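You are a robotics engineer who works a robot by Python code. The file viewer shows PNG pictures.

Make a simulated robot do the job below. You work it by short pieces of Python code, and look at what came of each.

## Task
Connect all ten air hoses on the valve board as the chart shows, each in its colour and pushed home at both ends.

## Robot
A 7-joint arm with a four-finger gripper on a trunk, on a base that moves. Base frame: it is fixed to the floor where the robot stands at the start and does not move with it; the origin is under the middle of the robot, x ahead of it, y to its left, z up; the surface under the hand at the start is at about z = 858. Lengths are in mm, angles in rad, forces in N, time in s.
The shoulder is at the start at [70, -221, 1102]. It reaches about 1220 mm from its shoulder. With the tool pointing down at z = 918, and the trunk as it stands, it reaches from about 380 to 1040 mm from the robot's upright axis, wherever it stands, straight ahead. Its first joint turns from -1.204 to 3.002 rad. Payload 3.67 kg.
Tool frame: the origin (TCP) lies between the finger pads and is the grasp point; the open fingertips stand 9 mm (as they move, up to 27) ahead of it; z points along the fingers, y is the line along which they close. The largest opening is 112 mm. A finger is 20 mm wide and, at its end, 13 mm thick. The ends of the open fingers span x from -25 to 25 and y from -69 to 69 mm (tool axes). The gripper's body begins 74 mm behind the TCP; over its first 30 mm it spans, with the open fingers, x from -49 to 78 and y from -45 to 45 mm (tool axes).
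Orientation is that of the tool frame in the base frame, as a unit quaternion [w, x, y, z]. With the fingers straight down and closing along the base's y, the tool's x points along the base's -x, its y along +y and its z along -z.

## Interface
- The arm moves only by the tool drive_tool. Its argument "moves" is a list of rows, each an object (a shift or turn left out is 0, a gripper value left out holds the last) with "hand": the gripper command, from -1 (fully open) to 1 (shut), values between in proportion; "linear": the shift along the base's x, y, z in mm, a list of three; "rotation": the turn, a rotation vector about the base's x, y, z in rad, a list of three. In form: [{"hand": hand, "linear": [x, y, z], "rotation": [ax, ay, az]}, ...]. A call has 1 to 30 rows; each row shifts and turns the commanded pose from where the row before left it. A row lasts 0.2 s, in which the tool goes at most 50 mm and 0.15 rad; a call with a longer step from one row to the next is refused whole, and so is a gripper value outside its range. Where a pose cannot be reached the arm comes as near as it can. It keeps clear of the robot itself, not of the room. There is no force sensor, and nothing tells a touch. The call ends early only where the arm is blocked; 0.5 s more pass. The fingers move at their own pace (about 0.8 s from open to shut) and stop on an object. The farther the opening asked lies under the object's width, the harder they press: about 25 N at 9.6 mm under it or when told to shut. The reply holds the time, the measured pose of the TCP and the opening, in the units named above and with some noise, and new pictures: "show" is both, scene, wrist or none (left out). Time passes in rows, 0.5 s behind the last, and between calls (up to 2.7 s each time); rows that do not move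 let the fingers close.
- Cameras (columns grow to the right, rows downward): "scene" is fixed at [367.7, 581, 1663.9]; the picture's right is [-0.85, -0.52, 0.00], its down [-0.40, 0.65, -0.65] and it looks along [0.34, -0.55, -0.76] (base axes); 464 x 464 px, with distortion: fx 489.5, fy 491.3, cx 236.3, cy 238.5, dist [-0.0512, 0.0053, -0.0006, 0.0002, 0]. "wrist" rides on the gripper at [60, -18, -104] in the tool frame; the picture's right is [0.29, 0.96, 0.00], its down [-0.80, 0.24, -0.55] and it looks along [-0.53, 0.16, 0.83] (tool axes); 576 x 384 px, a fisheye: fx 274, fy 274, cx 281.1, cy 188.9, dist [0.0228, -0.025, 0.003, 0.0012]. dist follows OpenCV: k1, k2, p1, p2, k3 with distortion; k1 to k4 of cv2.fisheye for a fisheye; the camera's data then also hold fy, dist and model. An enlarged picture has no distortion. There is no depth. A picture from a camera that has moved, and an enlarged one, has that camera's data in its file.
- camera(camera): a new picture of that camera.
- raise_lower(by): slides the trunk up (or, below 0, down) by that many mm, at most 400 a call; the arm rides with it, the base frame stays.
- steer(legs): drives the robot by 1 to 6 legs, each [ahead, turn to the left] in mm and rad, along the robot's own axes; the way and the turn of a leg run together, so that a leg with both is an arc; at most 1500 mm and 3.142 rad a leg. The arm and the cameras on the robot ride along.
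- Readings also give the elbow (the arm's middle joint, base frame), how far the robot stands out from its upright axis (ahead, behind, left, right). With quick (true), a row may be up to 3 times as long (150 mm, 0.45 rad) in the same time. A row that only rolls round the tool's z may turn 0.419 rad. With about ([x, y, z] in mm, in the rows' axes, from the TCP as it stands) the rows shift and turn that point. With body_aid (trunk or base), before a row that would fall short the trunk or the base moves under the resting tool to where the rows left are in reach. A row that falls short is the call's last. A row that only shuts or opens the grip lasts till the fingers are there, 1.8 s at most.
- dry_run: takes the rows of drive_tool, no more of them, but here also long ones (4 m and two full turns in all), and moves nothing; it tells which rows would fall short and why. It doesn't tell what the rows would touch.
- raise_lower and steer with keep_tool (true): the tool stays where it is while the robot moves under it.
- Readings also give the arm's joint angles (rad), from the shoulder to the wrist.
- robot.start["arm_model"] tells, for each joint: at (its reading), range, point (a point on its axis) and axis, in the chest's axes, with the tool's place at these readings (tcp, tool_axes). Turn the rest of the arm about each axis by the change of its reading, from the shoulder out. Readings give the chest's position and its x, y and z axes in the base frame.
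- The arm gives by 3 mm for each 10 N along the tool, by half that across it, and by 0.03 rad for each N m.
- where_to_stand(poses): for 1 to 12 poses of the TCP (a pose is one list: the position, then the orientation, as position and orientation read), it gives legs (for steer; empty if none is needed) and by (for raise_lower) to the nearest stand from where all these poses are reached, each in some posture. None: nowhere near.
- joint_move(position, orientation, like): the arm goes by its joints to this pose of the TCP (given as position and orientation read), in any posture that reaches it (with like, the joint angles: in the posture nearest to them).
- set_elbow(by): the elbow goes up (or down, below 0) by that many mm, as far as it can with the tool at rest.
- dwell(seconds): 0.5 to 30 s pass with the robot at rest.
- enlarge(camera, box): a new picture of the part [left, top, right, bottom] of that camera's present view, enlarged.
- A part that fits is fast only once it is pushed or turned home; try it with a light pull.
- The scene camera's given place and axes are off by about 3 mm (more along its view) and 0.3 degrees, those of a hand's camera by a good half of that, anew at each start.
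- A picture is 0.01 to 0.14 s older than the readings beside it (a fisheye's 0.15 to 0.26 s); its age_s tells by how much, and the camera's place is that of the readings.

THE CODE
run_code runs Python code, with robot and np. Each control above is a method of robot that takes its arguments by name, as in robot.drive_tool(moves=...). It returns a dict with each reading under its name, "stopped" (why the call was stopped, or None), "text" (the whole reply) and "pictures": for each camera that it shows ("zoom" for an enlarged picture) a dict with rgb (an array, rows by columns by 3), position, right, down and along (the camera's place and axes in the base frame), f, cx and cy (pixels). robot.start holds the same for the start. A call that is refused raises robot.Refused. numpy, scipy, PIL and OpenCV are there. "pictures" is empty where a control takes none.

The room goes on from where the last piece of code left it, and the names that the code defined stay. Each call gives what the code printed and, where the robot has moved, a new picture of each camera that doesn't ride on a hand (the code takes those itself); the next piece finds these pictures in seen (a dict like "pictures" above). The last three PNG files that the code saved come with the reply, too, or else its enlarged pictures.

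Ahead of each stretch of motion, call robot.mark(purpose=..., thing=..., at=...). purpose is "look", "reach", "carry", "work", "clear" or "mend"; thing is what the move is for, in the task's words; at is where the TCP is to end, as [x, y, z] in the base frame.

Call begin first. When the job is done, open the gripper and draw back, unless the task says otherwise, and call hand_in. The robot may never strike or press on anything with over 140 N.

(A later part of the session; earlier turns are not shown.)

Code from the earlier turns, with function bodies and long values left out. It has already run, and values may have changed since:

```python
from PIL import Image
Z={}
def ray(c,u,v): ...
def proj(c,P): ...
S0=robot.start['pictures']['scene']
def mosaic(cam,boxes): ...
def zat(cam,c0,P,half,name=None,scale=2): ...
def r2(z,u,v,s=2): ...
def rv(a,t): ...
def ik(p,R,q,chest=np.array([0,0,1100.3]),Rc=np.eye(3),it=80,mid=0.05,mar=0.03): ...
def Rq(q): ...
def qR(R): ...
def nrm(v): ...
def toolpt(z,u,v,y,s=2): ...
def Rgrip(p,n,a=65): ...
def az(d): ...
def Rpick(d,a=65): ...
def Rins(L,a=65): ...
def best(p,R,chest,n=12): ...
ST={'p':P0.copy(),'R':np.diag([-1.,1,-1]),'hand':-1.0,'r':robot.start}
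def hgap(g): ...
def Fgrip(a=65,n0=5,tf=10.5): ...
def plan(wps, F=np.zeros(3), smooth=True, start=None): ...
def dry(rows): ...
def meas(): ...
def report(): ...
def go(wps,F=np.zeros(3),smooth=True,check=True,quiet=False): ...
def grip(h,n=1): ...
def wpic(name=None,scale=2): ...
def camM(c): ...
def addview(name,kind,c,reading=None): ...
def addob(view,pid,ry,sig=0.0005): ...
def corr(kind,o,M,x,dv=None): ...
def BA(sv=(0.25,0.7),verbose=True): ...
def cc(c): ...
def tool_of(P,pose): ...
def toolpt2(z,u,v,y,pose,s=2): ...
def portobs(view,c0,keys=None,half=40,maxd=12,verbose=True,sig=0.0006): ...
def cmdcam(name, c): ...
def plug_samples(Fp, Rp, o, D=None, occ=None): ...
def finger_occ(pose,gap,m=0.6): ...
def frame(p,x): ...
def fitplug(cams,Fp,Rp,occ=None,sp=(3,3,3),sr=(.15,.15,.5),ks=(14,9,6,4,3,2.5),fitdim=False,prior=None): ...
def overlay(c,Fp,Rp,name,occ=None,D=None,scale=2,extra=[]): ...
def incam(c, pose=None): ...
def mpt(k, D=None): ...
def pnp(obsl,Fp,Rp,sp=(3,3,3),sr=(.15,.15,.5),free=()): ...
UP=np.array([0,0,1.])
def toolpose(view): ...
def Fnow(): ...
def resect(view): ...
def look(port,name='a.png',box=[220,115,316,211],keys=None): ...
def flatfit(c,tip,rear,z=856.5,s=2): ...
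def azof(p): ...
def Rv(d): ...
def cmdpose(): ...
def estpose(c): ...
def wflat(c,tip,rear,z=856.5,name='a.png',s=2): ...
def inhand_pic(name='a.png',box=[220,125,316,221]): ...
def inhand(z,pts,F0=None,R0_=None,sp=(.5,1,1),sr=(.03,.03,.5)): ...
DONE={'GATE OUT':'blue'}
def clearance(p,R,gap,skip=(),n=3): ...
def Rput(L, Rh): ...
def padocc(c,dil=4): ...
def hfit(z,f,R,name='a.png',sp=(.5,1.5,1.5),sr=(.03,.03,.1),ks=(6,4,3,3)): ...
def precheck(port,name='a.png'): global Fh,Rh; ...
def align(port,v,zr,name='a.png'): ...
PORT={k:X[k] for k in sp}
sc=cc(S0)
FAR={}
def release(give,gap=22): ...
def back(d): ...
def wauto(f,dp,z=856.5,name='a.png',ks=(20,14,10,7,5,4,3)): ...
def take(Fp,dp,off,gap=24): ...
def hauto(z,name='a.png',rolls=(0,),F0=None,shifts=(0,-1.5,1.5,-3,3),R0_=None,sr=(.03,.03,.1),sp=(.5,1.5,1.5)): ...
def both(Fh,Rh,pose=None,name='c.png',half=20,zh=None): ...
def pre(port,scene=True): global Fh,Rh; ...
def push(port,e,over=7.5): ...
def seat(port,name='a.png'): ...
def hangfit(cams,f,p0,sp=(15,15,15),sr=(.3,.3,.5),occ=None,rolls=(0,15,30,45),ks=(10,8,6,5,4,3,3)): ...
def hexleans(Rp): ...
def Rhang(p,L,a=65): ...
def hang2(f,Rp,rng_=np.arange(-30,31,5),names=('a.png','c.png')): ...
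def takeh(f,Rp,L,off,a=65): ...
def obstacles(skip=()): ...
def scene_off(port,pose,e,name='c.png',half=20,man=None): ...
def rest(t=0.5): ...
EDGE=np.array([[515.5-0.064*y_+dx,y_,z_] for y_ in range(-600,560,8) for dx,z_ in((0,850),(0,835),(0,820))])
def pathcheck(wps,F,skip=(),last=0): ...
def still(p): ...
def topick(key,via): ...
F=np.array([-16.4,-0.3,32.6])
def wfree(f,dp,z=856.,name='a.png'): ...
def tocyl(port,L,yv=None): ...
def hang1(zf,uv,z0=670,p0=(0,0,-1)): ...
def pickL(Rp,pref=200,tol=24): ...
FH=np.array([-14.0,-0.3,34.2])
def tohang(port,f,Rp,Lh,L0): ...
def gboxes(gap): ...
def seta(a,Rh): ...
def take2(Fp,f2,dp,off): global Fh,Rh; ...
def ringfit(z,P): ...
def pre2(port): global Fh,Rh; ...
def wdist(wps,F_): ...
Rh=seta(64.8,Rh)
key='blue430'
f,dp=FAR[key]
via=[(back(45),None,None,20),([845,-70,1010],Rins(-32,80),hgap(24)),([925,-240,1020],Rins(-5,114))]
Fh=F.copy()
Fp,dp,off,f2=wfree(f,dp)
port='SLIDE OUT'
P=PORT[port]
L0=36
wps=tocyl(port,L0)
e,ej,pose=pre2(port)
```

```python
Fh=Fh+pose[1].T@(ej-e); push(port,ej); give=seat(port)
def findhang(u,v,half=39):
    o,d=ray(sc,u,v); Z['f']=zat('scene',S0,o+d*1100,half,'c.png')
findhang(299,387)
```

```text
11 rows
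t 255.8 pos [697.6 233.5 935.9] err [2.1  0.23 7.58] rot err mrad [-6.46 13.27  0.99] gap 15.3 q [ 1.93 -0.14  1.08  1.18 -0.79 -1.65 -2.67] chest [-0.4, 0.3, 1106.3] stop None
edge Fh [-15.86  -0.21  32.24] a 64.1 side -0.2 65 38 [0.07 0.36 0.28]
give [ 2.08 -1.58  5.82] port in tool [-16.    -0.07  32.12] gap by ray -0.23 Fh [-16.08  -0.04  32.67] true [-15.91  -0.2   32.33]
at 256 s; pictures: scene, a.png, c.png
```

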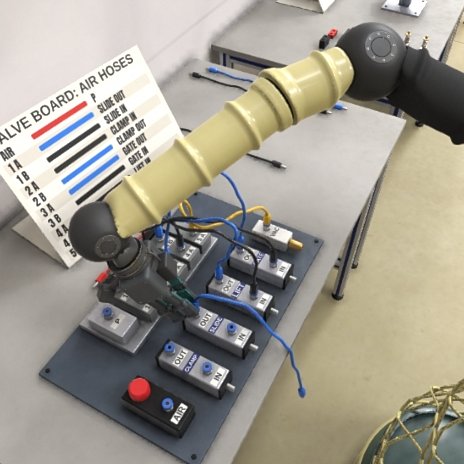

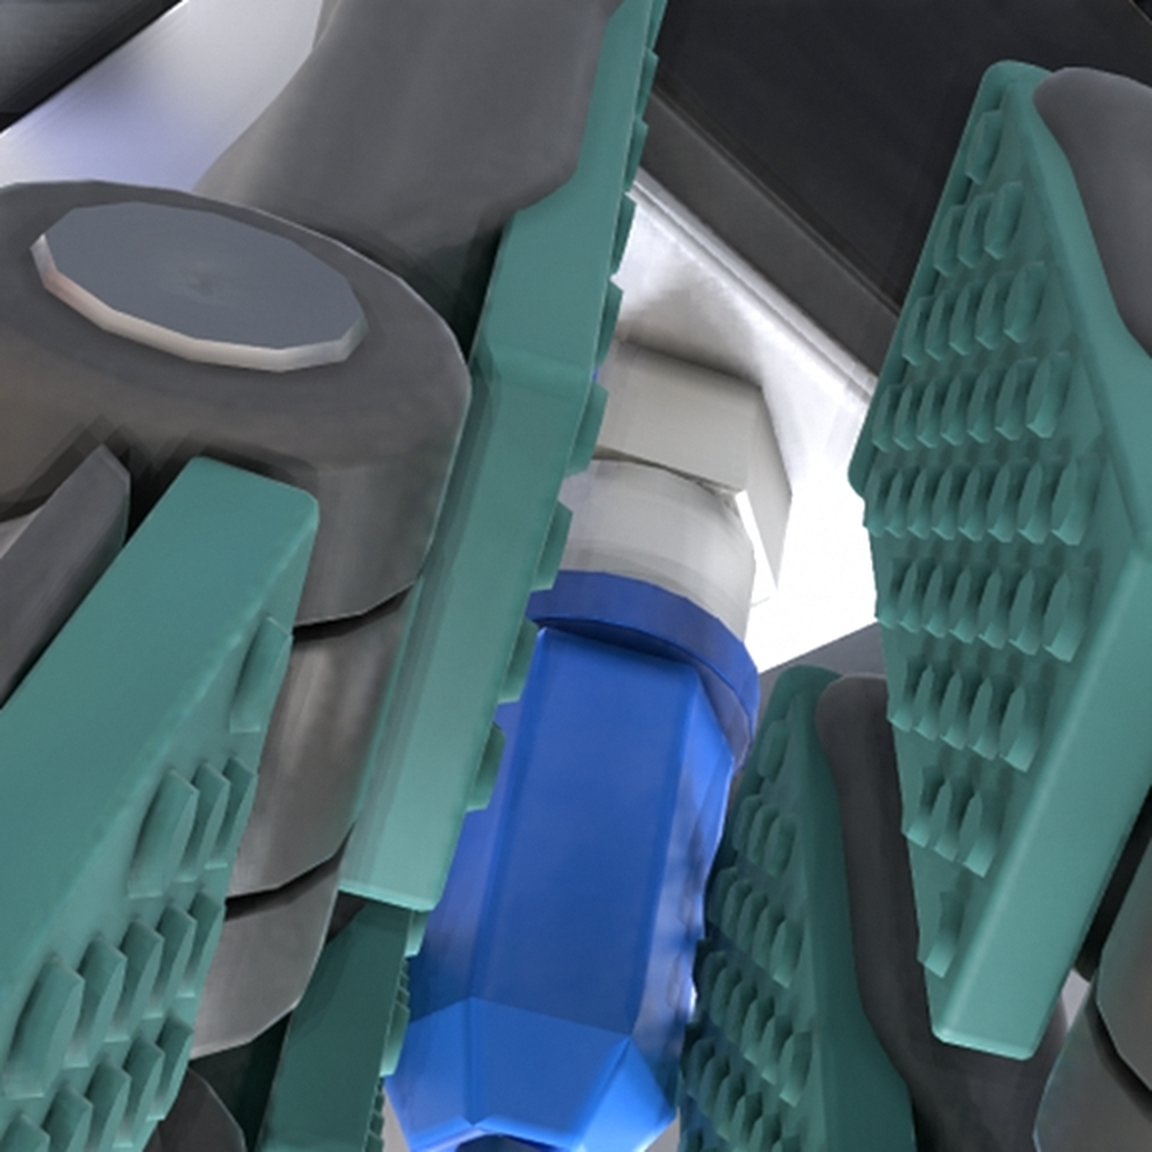

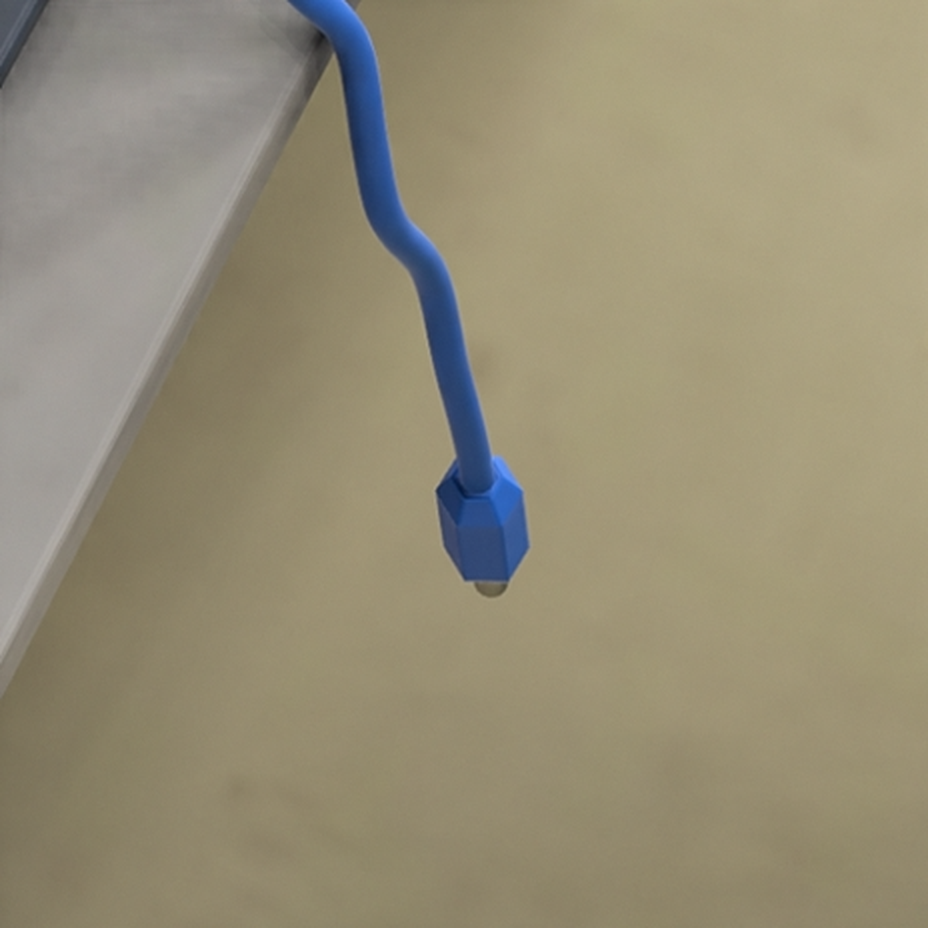

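```python
DONE[port]='blue'
fh_,Rh_=hang1(Z['f'],(487,548),690)
Lh=pickL(Rh_,205,31);print(Lh)
Fsave=Fh.copy();Fh=FH.copy();wps=tohang(port,fh_,Rh_,Lh,L0);print([np.round(w[0]) for w in wps]);print(wdist(wps,FH));pathcheck(wps,FH,[port]);Fh=Fsave
```

```text
F [463.11 159.87 687.99] axis [-0.04  0.05 -1.  ] 58 34 [3.   1.59 7.81]
[462.8  161.18 691.46] [-0.06  0.02 -1.  ] 41 [(19, 'f'), (49, 'v'), (79, 'f'), (109, 'v'), (139, 'f'), (169, 'v'), (199, 'f'), (229, 'v'), (259, 'f'), (289, 'v'), (319, 'f'), (349, 'v')]
229
[array([687., 227., 939.]), array([ 664.,  265., 1025.]), array([ 520.,  220., 1030.]), array([391., 181., 915.]), array([395., 171., 811.]), array([440., 136., 709.]), array([440., 136., 709.])]
[867 869 876 881 874 861 849 833 806 775 745 715 686 658 632 607 583 559 537 517 505 496 487 479 470 457 446 438 435 435 435 435]
31 rows; [('1A', (36.9, 'knuckle', 1)), ('edge', (37.5, 'body', 31)), ('CLAMP OUT', (38.3, 'knuckle', 1))] ; every row is in reach
at 256 s; pictures: scene, c.png
```

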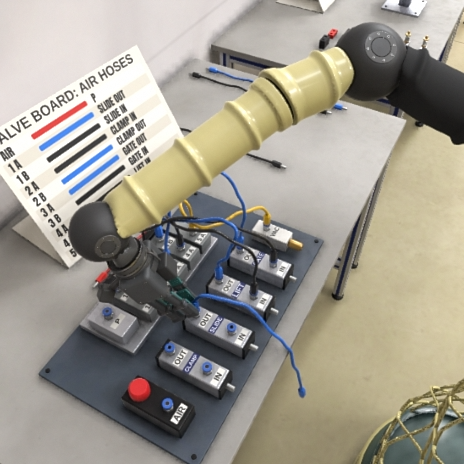

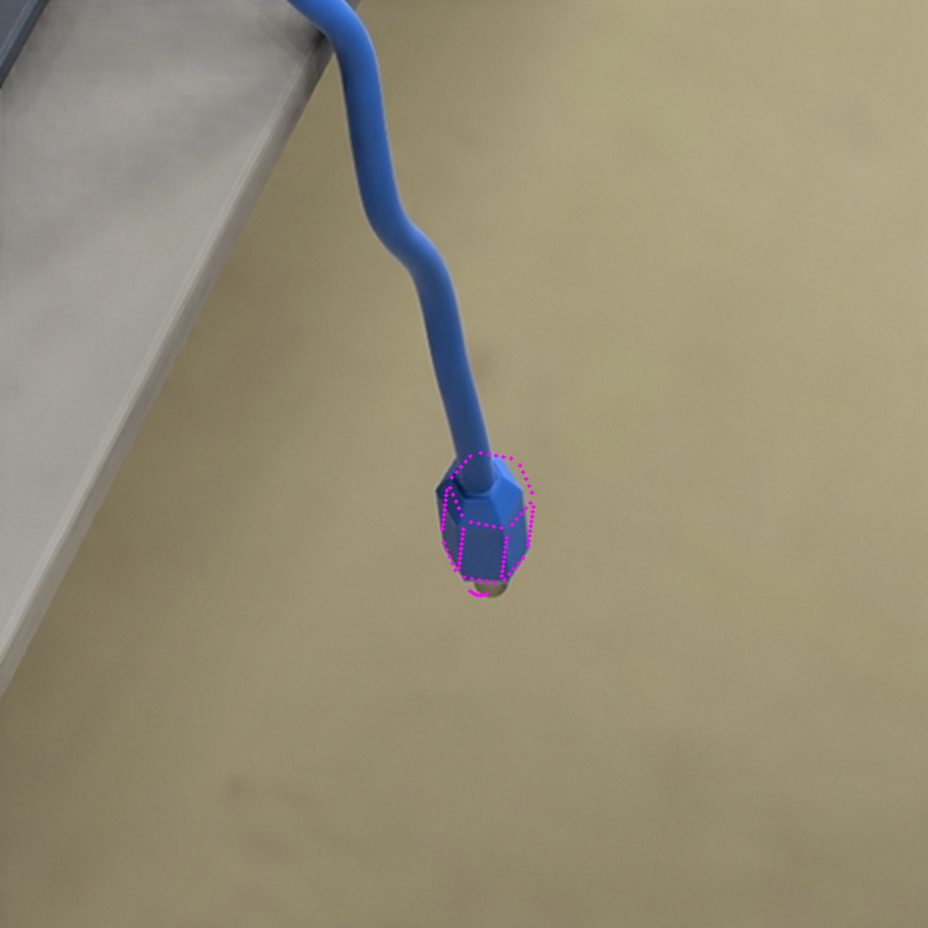

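```python
def hang1b(zf,uv,z0s=(650,690),p0s=((0,0,-1),(-.15,0,-1),(-.15,-.1,-1),(-.15,.1,-1),(0,.1,-1))):
    zf=cc(zf);o,d=r2(zf,*uv);b=None
    for z0 in z0s:
        q=o+d*(z0-o[2])/d[2]
        for p0 in p0s:
            for ro in (0,20,40):
                f_,R_,info=fitplug([zf],q.copy(),frame(nrm(p0),[0,1,0.])@rv([0,0,1],np.radians(ro)),None,sp=(15,15,15),sr=(.3,.3,.5),ks=(10,8,6,5,4,3,3))
                if b is None or info['inl']>b[2]['inl']: b=(f_,R_,info)
    f_,R_,info=fitplug([zf],b[0],b[1],None,sp=(20,20,20),sr=(.3,.3,.5),ks=(5,4,3,3));print(f_,R_[:,2],info['n'],info['inl'],hexleans(R_));overlay(zf,f_,R_,'c.png');return f_,R_
fh_,Rh_=hang1b(Z['f'],(487,548))
```

```text
[462.68 160.11 688.98] [-0.16 -0.03 -0.99] 84 79 [(23, 'f'), (53, 'v'), (83, 'f'), (113, 'v'), (143, 'f'), (173, 'v'), (203, 'f'), (233, 'v'), (263, 'f'), (293, 'v'), (323, 'f'), (353, 'v')]
at 256 s; pictures: c.png
```

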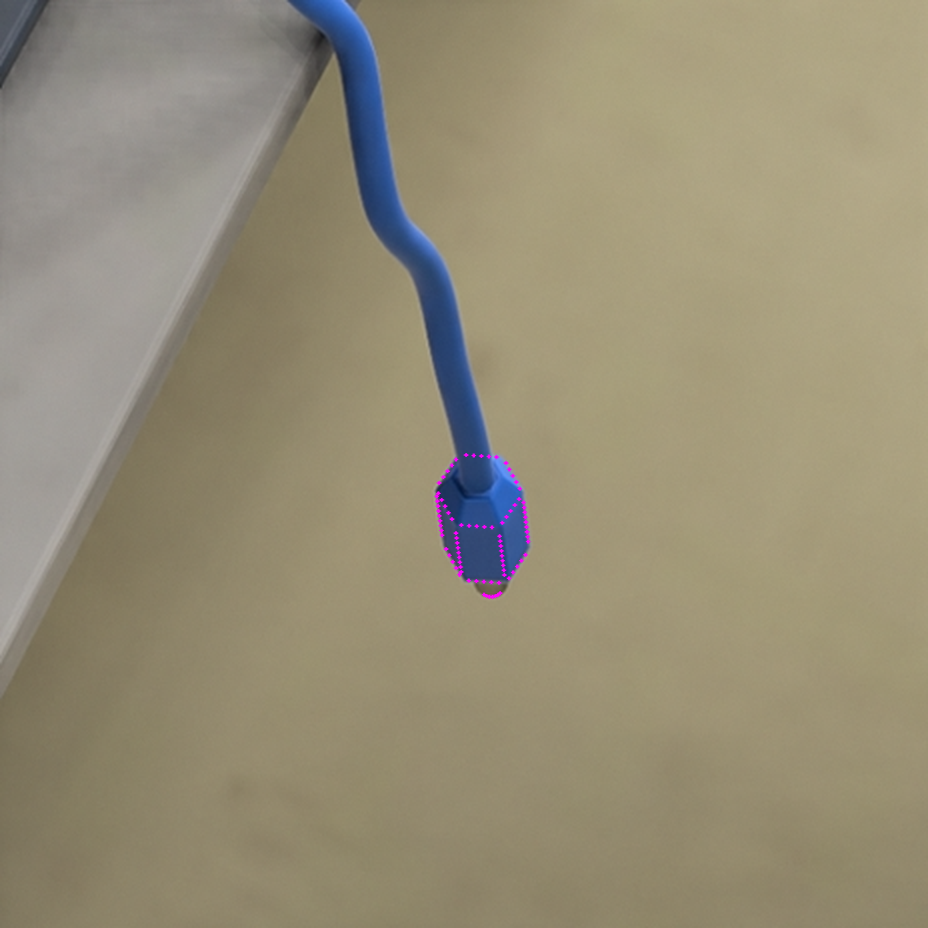

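```python
Fsave=Fh.copy();Fh=FH.copy()
for Lh in (175,205,235):
    wps=tohang(port,fh_,Rh_,Lh,L0);print(Lh);pathcheck(wps+[(fh_+[2,10,15],None,None,20)],FH,[port])
Fh=Fsave
print(EDGE[:3],EDGE.min(0),EDGE.max(0));print(gboxes(20))
```

```text
175
40 rows; [('edge', (28.6, 'body', 40)), ('1A', (36.9, 'knuckle', 1)), ('CLAMP OUT', (38.3, 'knuckle', 1))] ; every row is in reach
205
36 rows; [('edge', (18.4, 'body', 36)), ('1A', (36.9, 'knuckle', 1)), ('CLAMP OUT', (38.3, 'knuckle', 1))] ; every row is in reach
235
34 rows; [('edge', (0.0, 'body', 34)), ('1A', (36.9, 'knuckle', 1)), ('CLAMP OUT', (38.3, 'knuckle', 1))] ; every row is in reach
[[ 553.9 -600.   850. ]
 [ 553.9 -600.   835. ]
 [ 553.9 -600.   820. ]] [ 480.17 -600.    820.  ] [553.9 552.  850. ]
[('tip', array([-25.,  10., -21.]), array([-5. , 23. , 26.7])), ('knuckle', array([-26.,  13., -31.]), array([ -4.,  32., -12.])), ('prox', array([-25.,  13., -74.]), array([ -5.,  38., -31.])), ('tip', array([-25., -23., -21.]), array([ -5. , -10. ,  26.7])), ('knuckle', array([-26., -32., -31.]), array([ -4., -13., -12.])), ('prox', array([-25., -38., -74.]), array([ -5., -13., -31.])), ('tip', array([  5.,  10., -21.]), array([25. , 23. , 26.7])), ('knuckle', array([  4.,  13., -31.]), array([ 26.,  32., -12.])), ('prox', array([  5.,  13., -74.]), array([ 25.,  38., -31.])), ('tip', array([  5., -23., -21.]), array([ 25. , -10. ,  26.7])), ('knuckle', array([  4., -32., -31.]), array([ 26., -13., -12.])), ('prox', array([  5., -38., -74.]), array([ 25., -13., -31.])), ('body', array([ -49.,  -45., -150.]), array([ 45.,  45., -74.])), ('cam', array([  45.,  -42., -135.]), array([ 85.,   2., -88.])), ('wrist', array([ -55.,  -55., -280.]), array([  55.,   55., -150.]))]
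at 256 s; pictures: scene
```

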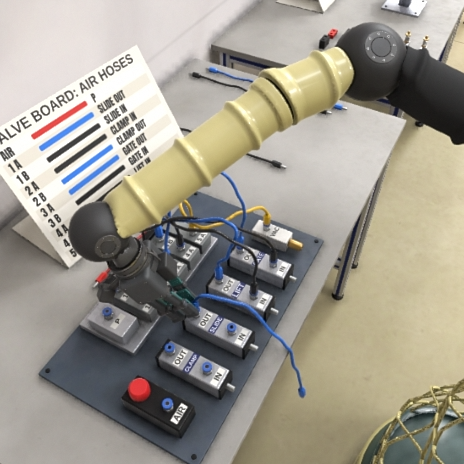

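```python
Lh=177
robot.mark(purpose='clear',thing='blue hose at SLIDE OUT',at=(ST['p']-ST['R'][:,2]*40).tolist())
release(7,23);Fh=FH.copy();wps=tohang(port,fh_,Rh_,Lh,L0)
robot.mark(purpose='reach',thing='free end of the blue hose',at=(fh_-Rhang(Rh_[:,2],Lh)@FH).tolist())
go(wps,FH);fh_,Rh_,off=hang2(fh_,Rh_)
```

```text
t 256.9 pos [698.1 233.1 934.8] err [ 2.6  -0.17  0.98] rot err mrad [ 0.76 -1.26  2.9 ] gap 22.9 q [ 1.94 -0.14  1.08  1.19 -0.8  -1.62 -2.66] chest [0.5, 0.1, 1104.9] stop None
37 rows
t 267.9 pos [408.4 162.5 737.9] err [ 2.32 -2.06  1.84] rot err mrad [-1.1   4.69  4.05] gap 37.7 q [ 1.95 -0.14  0.98  2.23 -1.84 -1.07  2.44] chest [0.4, 1.2, 1105.0] stop None
F [460.93 166.2  697.86] axis [-0.15 -0.03 -0.99] ray miss [1.07 1.07] wrist only depth diff -0.1 181 154 [(26, 'f'), (56, 'v'), (86, 'f'), (116, 'v'), (146, 'f'), (176, 'v'), (206, 'f'), (236, 'v'), (266, 'f'), (296, 'v'), (326, 'f'), (356, 'v')]
at 268 s; pictures: scene, a.png, c.png
```

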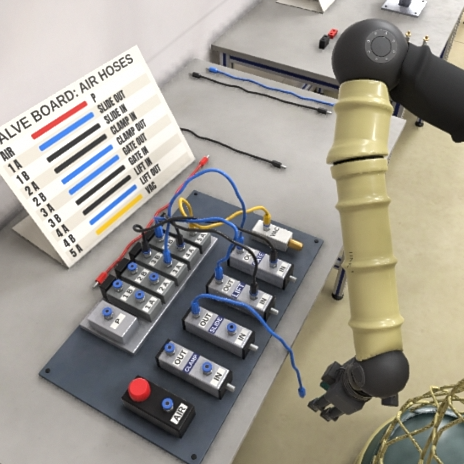

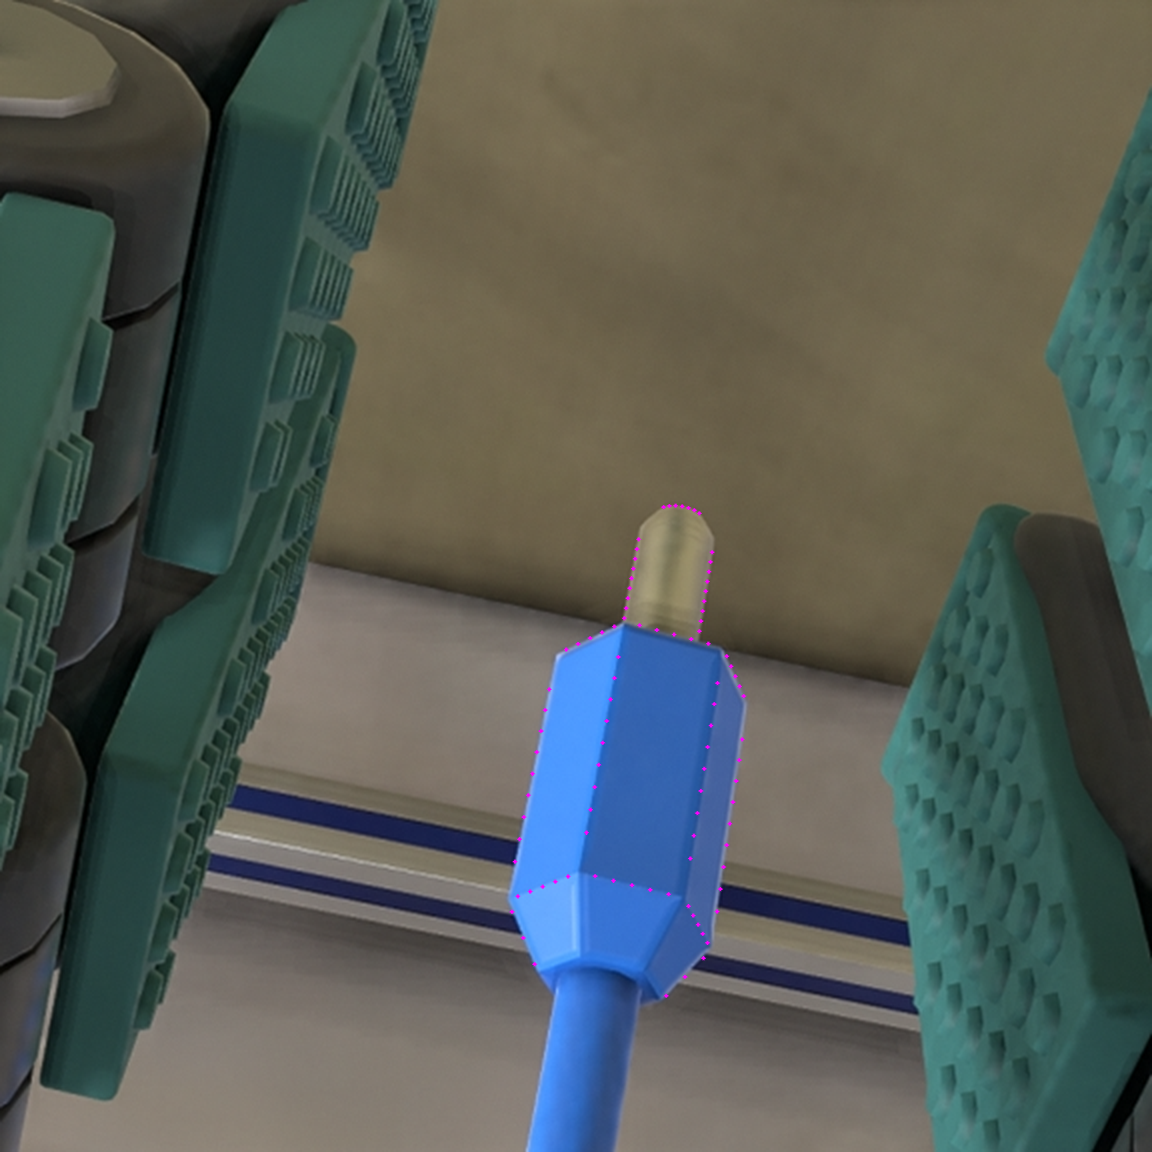

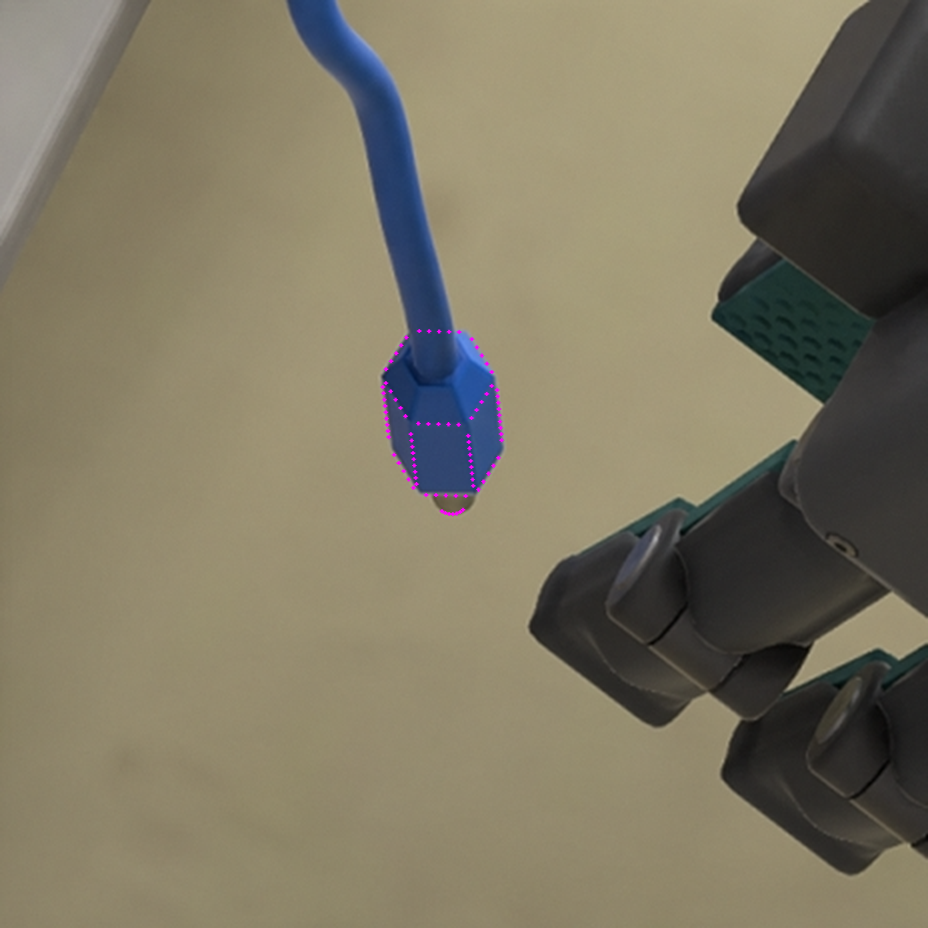

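```python
Fh,Rh=takeh(fh_,Rh_,176,off)
Fb=both(Fh,Rh);print(Fh,Fb);Fh=(Fh+Fb)/2;Rh=seta(64.8,Rh)
port='1A';P=PORT[port]
for L in (-50,-40,-20,-5,3,10,20,35,47): R=Rput(L,Rh);print(L,clearance(P-R@Fh,R,15.5,[port],2),clearance(P-R@Fh,R,21,[port],2))
```

```text
6 rows
t 269.3 pos [439.1 169.9 725.2] err [ 2.12 -0.58 -0.26] rot err mrad [-0.1   4.37 -1.44] gap 26.7 q [ 1.93 -0.14  0.95  2.16 -1.84 -1.06  2.4 ] chest [0.3, -0.2, 1107.2] stop None
t 270.0 pos [439.  169.9 725. ] err [ 2.02 -0.58 -0.46] rot err mrad [-2.43  2.51  0.31] gap 15.3 q [ 1.93 -0.14  0.95  2.16 -1.84 -1.06  2.4 ] chest [0.3, -0.6, 1107.2] stop None
edge Fh [-14.08  -0.29  31.3 ] a 65.8 side 0.9 75 62 [0.05 0.32 0.27]
depth shift 2.0 score [ 7.  8.  6.  7.  8.  6.  5.  6.  6.  6.  4.  9. 10. 10.  9.  8.  8. 10.  4.  4.  4.] n 26
[-14.08  -0.29  31.3 ] [-15.02  -0.1   33.05]
-50 [(('tip', '2A'), 0.0), (('tip', '1B'), 11.1)] [(('tip', '2A'), 0.0), (('tip', '1B'), 8.3)]
-40 [(('tip', '2A'), 4.3), (('tip', '1B'), 5.4)] [(('tip', '2A'), 1.5), (('tip', '1B'), 2.7)]
-20 [(('tip', '1B'), 0.0), (('tip', '2B'), 10.9)] [(('tip', '1B'), 0.0), (('tip', '2A'), 10.3)]
-5 [(('tip', '1B'), 0.0), (('tip', '2A'), 16.3)] [(('tip', '1B'), 0.0), (('tip', '2B'), 10.3)]
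3 [(('tip', '1B'), 1.7), (('tip', '2A'), 17.4)] [(('tip', '1B'), 3.4), (('tip', '2A'), 14.8)]
10 [(('tip', '1B'), 0.0), (('tip', '2A'), 18.0)] [(('tip', '1B'), 0.4), (('tip', '2A'), 15.5)]
20 [(('tip', '1B'), 0.0), (('tip', '2A'), 18.1)] [(('tip', '1B'), 0.0), (('tip', 'P'), 14.4)]
35 [(('tip', '1B'), 0.0), (('tip', 'P'), 8.1)] [(('tip', '1B'), 0.0), (('tip', 'P'), 6.2)]
47 [(('tip', '1B'), 5.3), (('tip', 'P'), 8.1)] [(('tip', '1B'), 2.5), (('tip', 'P'), 8.1)]
at 270 s; pictures: scene, a.png, c.png
```

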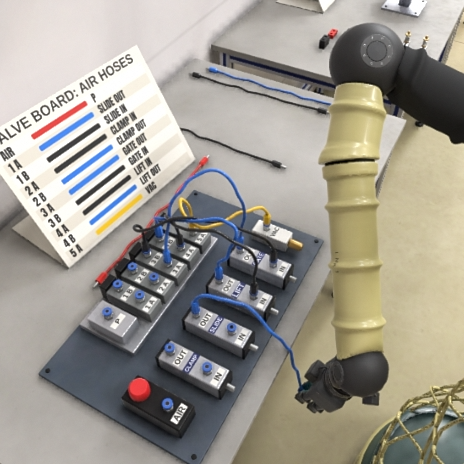

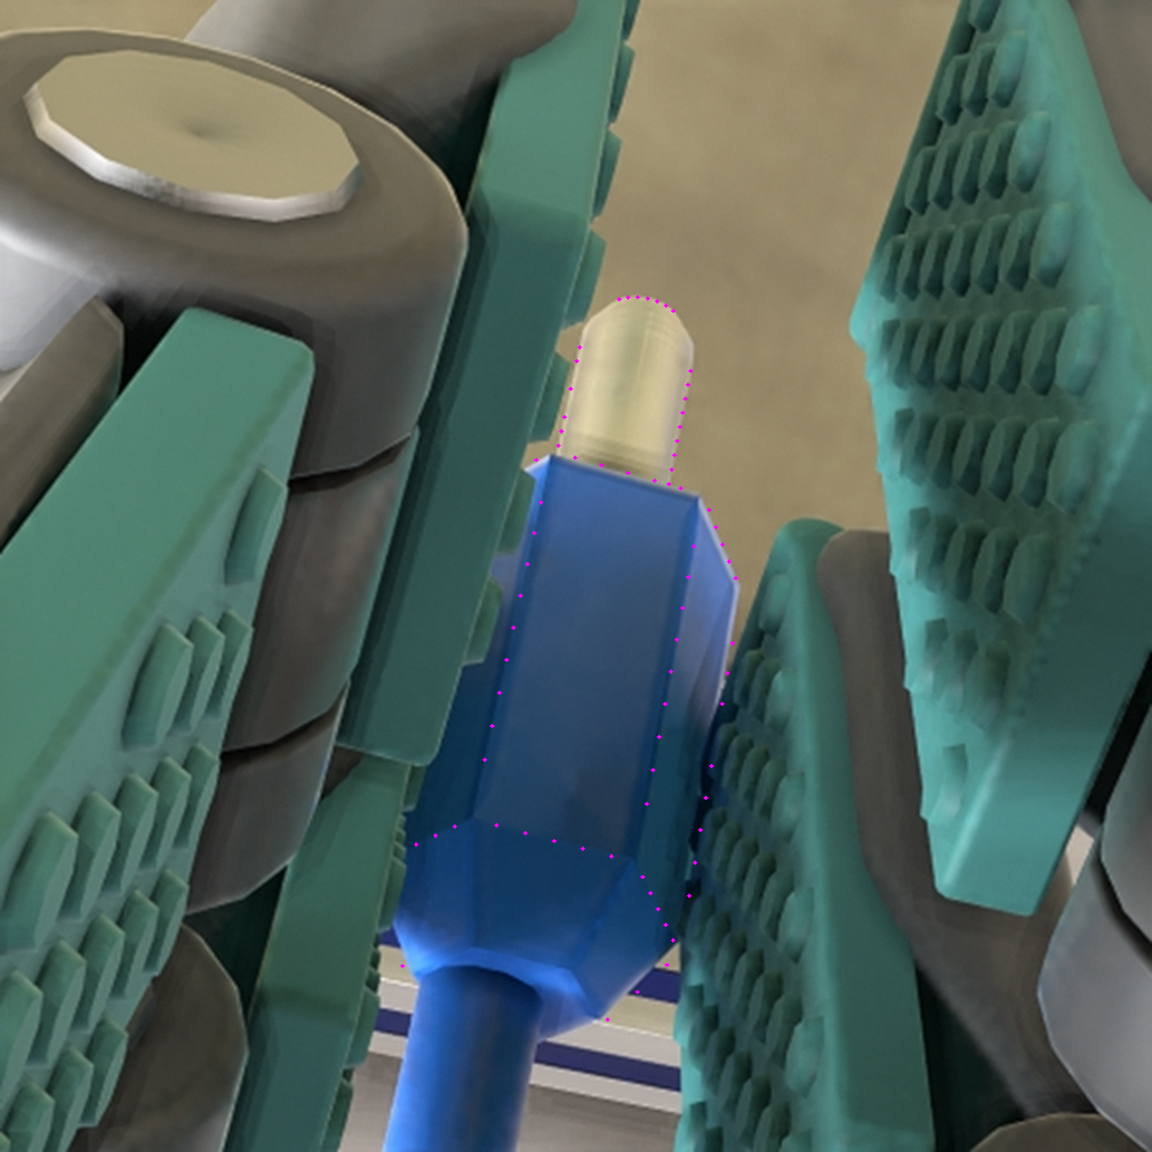

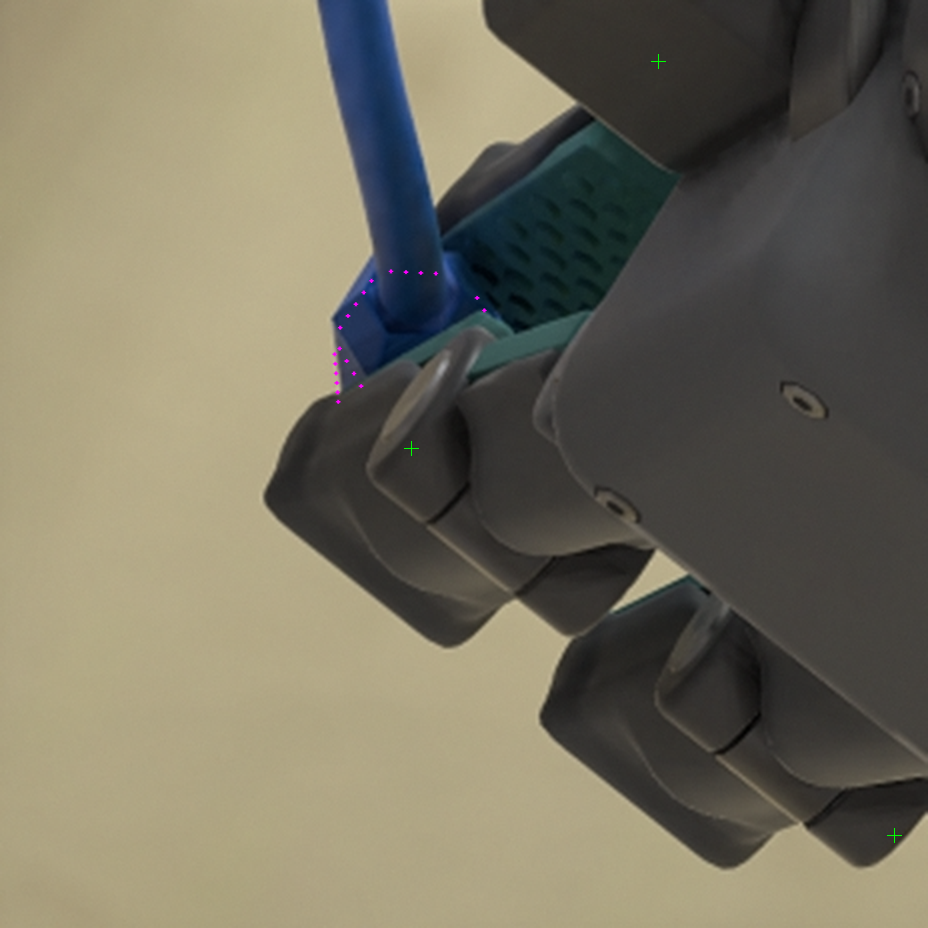

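```python
Fh=np.array([-14.1,-.29,31.4]);Rh=seta(65.2,Rh)
for L in (46,48,50,52,55): R=Rput(L,Rh);print(L,clearance(P-R@Fh,R,15.5,[port],4),clearance(P-R@Fh,R,21,[port],2))
L=50;R=Rput(L,Rh);f=Fnow()
wps=[(f+[-12,0,70],Rins(-172,78),None,35),([462,160,905],Rins(-135,80)),([560,150,1060],Rins(-92,76)),([690,160,1090],Rput(-25,Rh)),([770,222,1050],Rput(28,Rh)),(P+[0,0,70],R),(P+UP*23,None,None,20),still(P+UP*23)]
pathcheck(wps,Fh,[port]);pathcheck(wps+[(P-UP*8,None,None,10)],Fh,[port])
```

```text
46 [(('tip', '1B'), 4.5), (('tip', 'P'), 8.5), (('knuckle', 'P'), 22.4), (('knuckle', '1B'), 24.7)] [(('tip', '1B'), 1.8), (('tip', 'P'), 8.3)]
48 [(('tip', '1B'), 5.8), (('tip', 'P'), 9.0), (('knuckle', 'P'), 22.4), (('knuckle', '1B'), 25.3)] [(('tip', '1B'), 3.0), (('tip', 'P'), 9.0)]
50 [(('tip', '1B'), 7.0), (('tip', 'P'), 9.6), (('knuckle', 'P'), 22.4), (('knuckle', '1B'), 26.0)] [(('tip', '1B'), 4.2), (('tip', 'P'), 9.6)]
52 [(('tip', '1B'), 8.2), (('tip', 'P'), 10.1), (('knuckle', 'P'), 22.4), (('knuckle', '1B'), 26.7)] [(('tip', '1B'), 5.4), (('tip', 'P'), 10.1)]
55 [(('tip', '1B'), 9.9), (('tip', 'P'), 10.7), (('knuckle', 'P'), 22.4), (('knuckle', '1B'), 35.1)] [(('tip', '1B'), 7.1), (('tip', 'P'), 10.7)]
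40 rows; [('1B', (13.3, 'tip', 40)), ('P', (19.5, 'tip', 40)), ('edge', (31.9, 'tip', 7))] ; would fall short: row 18 (row 18: joint 6, 7 at its end (1 is at the shoulder); short by 10.0 mm and 0.017 rad; another posture of the arm reaches the last pose; with body_aid the robot looks for a place from which the rows are in reach)
44 rows; [('1B', (6.2, 'tip', 43)), ('P', (6.3, 'tip', 44)), ('edge', (31.9, 'tip', 7)), ('2A', (39.0, 'tip', 42))] ; would fall short: row 18 (row 18: joint 6, 7 at its end (1 is at the shoulder); short by 10.0 mm and 0.017 rad; another posture of the arm reaches the last pose; with body_aid the robot looks for a place from which the rows are in reach)
at 270 s; pictures: scene
```

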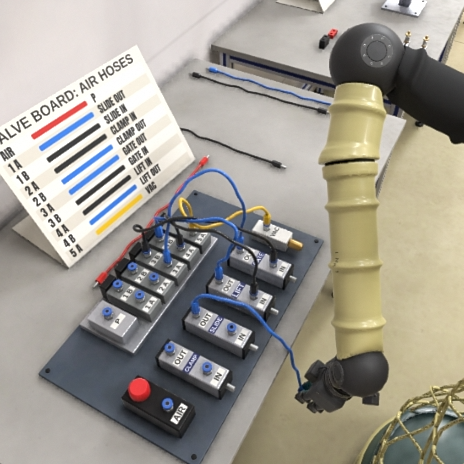

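```python
def toA(L,hi=70,a=None):
    R=Rput(L,Rh)
    return [(f+[-12,0,70],Rins(-172,78),None,35),([462,160,905],Rins(-135,80)),([560,150,1060],Rins(-92,76)),([690,160,1090],Rins(-30,74)),([768,222,1040],Rins(L-25,76)),(P+[0,0,60],Rins(L-4,69)),(P+UP*23,R,None,20),still(P+UP*23)]
for L in (44,46,48,50,53):
    print(L,end=' ');w=toA(L);rows,*_=plan(w+[(P-UP*8,None,None,10)],Fh);print(dry(rows))
```

```text
44 every row is in reach
46 every row is in reach
48 every row is in reach
50 every row is in reach
53 would fall short: row 18, 19, 20, 21, 22 (row 18: joint 6, 7 at its end (1 is at the shoulder); short by 5.0 mm and 0.017 rad; another posture of the arm reaches the last pose; with body_aid the robot looks for a place from which the rows are in reach)
at 270 s; pictures: scene
```

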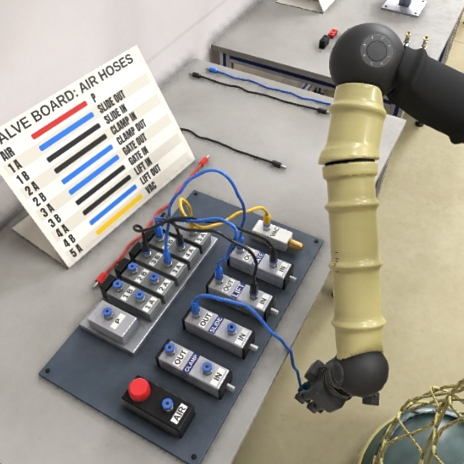

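```python
wps=toA(48);robot.mark(purpose='carry',thing='blue hose to 1A',at=(P-Rput(48,Rh)@Fh).tolist())
go(wps,Fh);e,ej,pose=pre2(port)
```

```text
39 rows
t 278.3 pos [796.4 263.6 968.7] err [ 2.11 -1.17  3.  ] rot err mrad [-1.79 -1.52 -4.33] gap 15.3 q [ 1.73 -0.29  1.37  0.69 -1.23 -1.96 -3.01] chest [0.3, -0.1, 1107.1] stop None
V37 ['P', '1B', 'SLIDE IN', 'CLAMP OUT', 'CLAMP IN', 'AIR']
edge Fh [-15.    -0.09  33.31] a 65.1 side 0.9 76 60 [0.05 0.34 0.27]
edge Fh [-15.24  -0.04  33.79] a 64.9 side 0.8 77 60 [0.05 0.3  0.24]
wrist depth vs prior 2.7
ring [-1.52  1.18] 32 [ 0.2  -0.28]
tip-port [ 1.63 -2.55  7.85]
off cmd [ 2.02 -1.58  0.46] axis [ 0.01 -0.01 -1.  ]
scene shift px [26.  4.] score 14.8 vs 4.5 n 31 ring [0.32 0.05] 55 joint e [ 0.61 -3.99  6.29] scene resid [0.07 0.06 0.01]
at 278 s; pictures: scene, a.png, c.png
```

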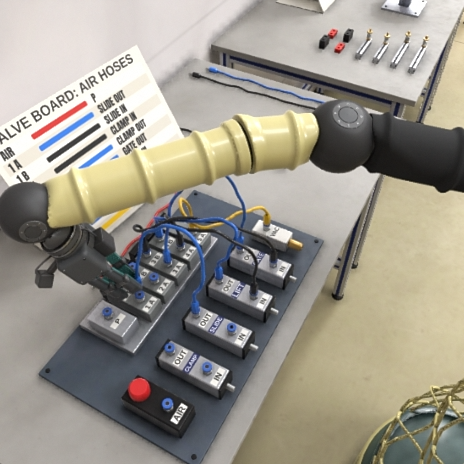

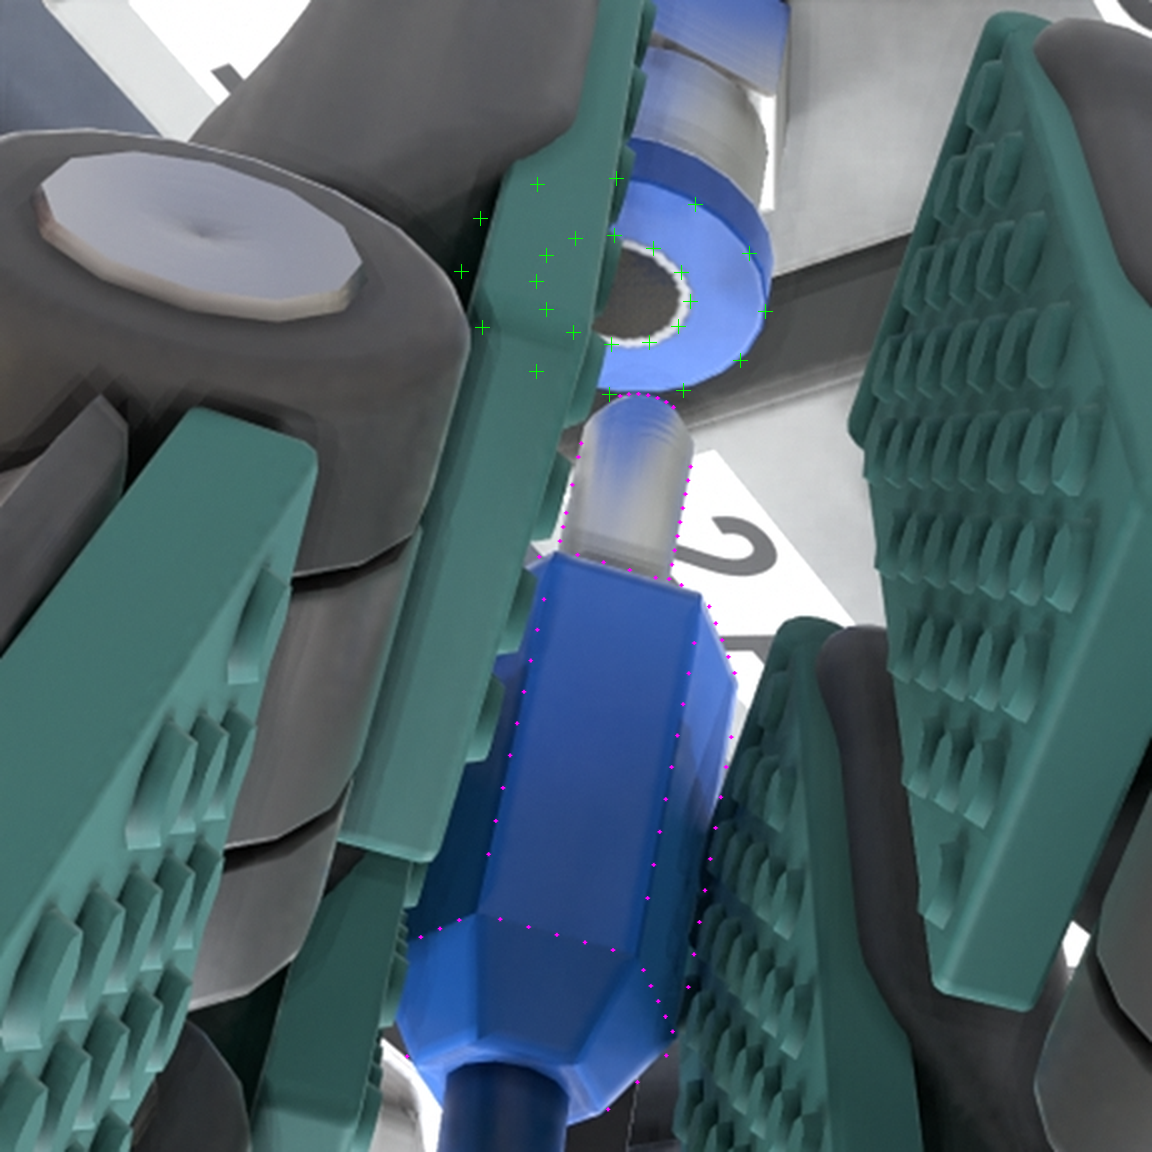

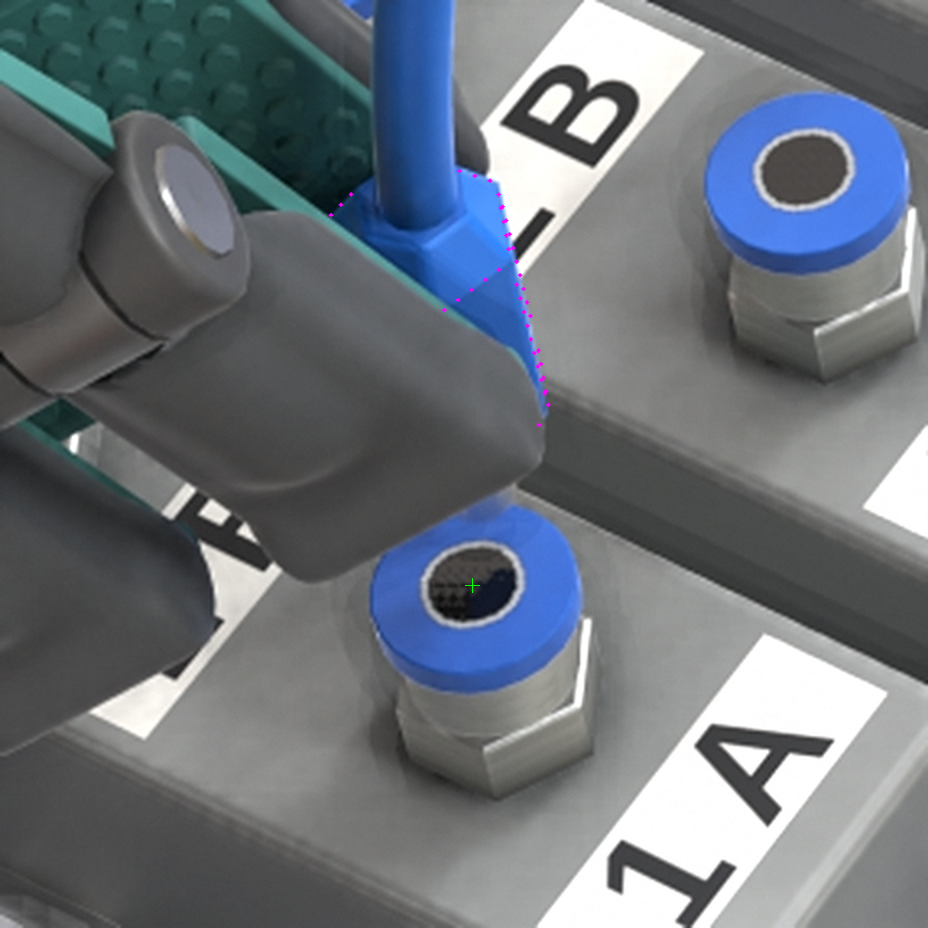

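```python
zs=cc(zat('scene',S0,P+UP*6,10))
im=Image.fromarray(zs['rgb']).resize((928,928),Image.LANCZOS);from PIL import ImageDraw
dr=ImageDraw.Draw(im);k=928/zs['rgb'].shape[1]
c0=proj(zs,np.array([P]))[0];print(c0*k)
for ee,col in((e,(255,0,0)),(ej,(0,255,0))):
    for h in(1.5,4):
      for a in range(0,360,15):
        u=proj(zs,np.array([P+ee+UP*h+az(a)*3]))[0]*k+k/2-.5;dr.ellipse([u[0]-1.5,u[1]-1.5,u[0]+1.5,u[1]+1.5],fill=col)
for a in range(0,360,15):
    u=proj(zs,np.array([P+az(a)*8.3]))[0]*k+k/2-.5;dr.ellipse([u[0]-1.5,u[1]-1.5,u[0]+1.5,u[1]+1.5],fill=(255,255,0))
im.save('c.png')
```

```text
[443.03 501.63]
at 278 s; pictures: c.png
```

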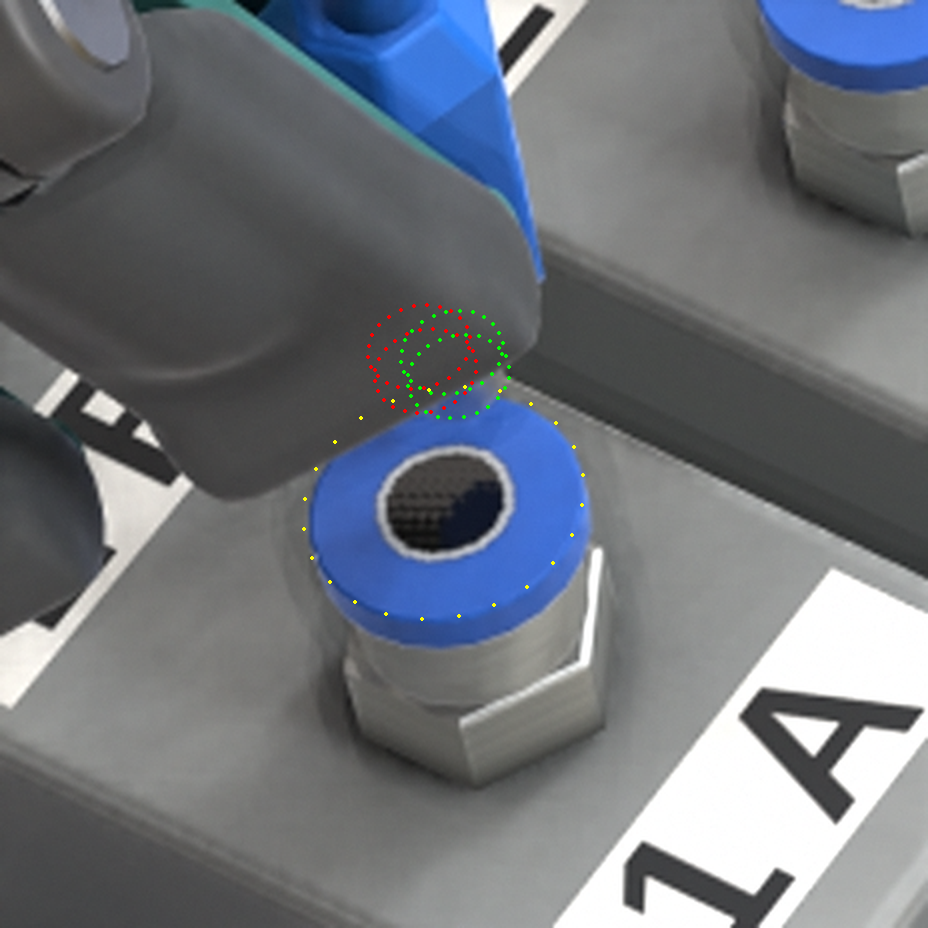

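```python
Fh=Fh+pose[1].T@(ej-e); push(port,ej); give=seat(port)
```

```text
11 rows
t 280.6 pos [797.2 267.3 945.9] err [ 3.52 -1.45  8.7 ] rot err mrad [-9.29  6.77 -1.05] gap 15.3 q [ 1.68 -0.3   1.4   0.66 -1.29 -1.97 -3.01] chest [-0.1, -0.8, 1109.8] stop None
edge Fh [-15.15  -0.34  33.63] a 64.9 side -0.1 69 44 [0.07 0.36 0.29]
give [ 2.52 -1.48  7.31] port in tool [-15.81   0.    34.54] gap by ray -0.22 Fh [-15.55   0.04  34.78] true [-15.74  -0.22  34.74]
at 281 s; pictures: scene, a.png
```

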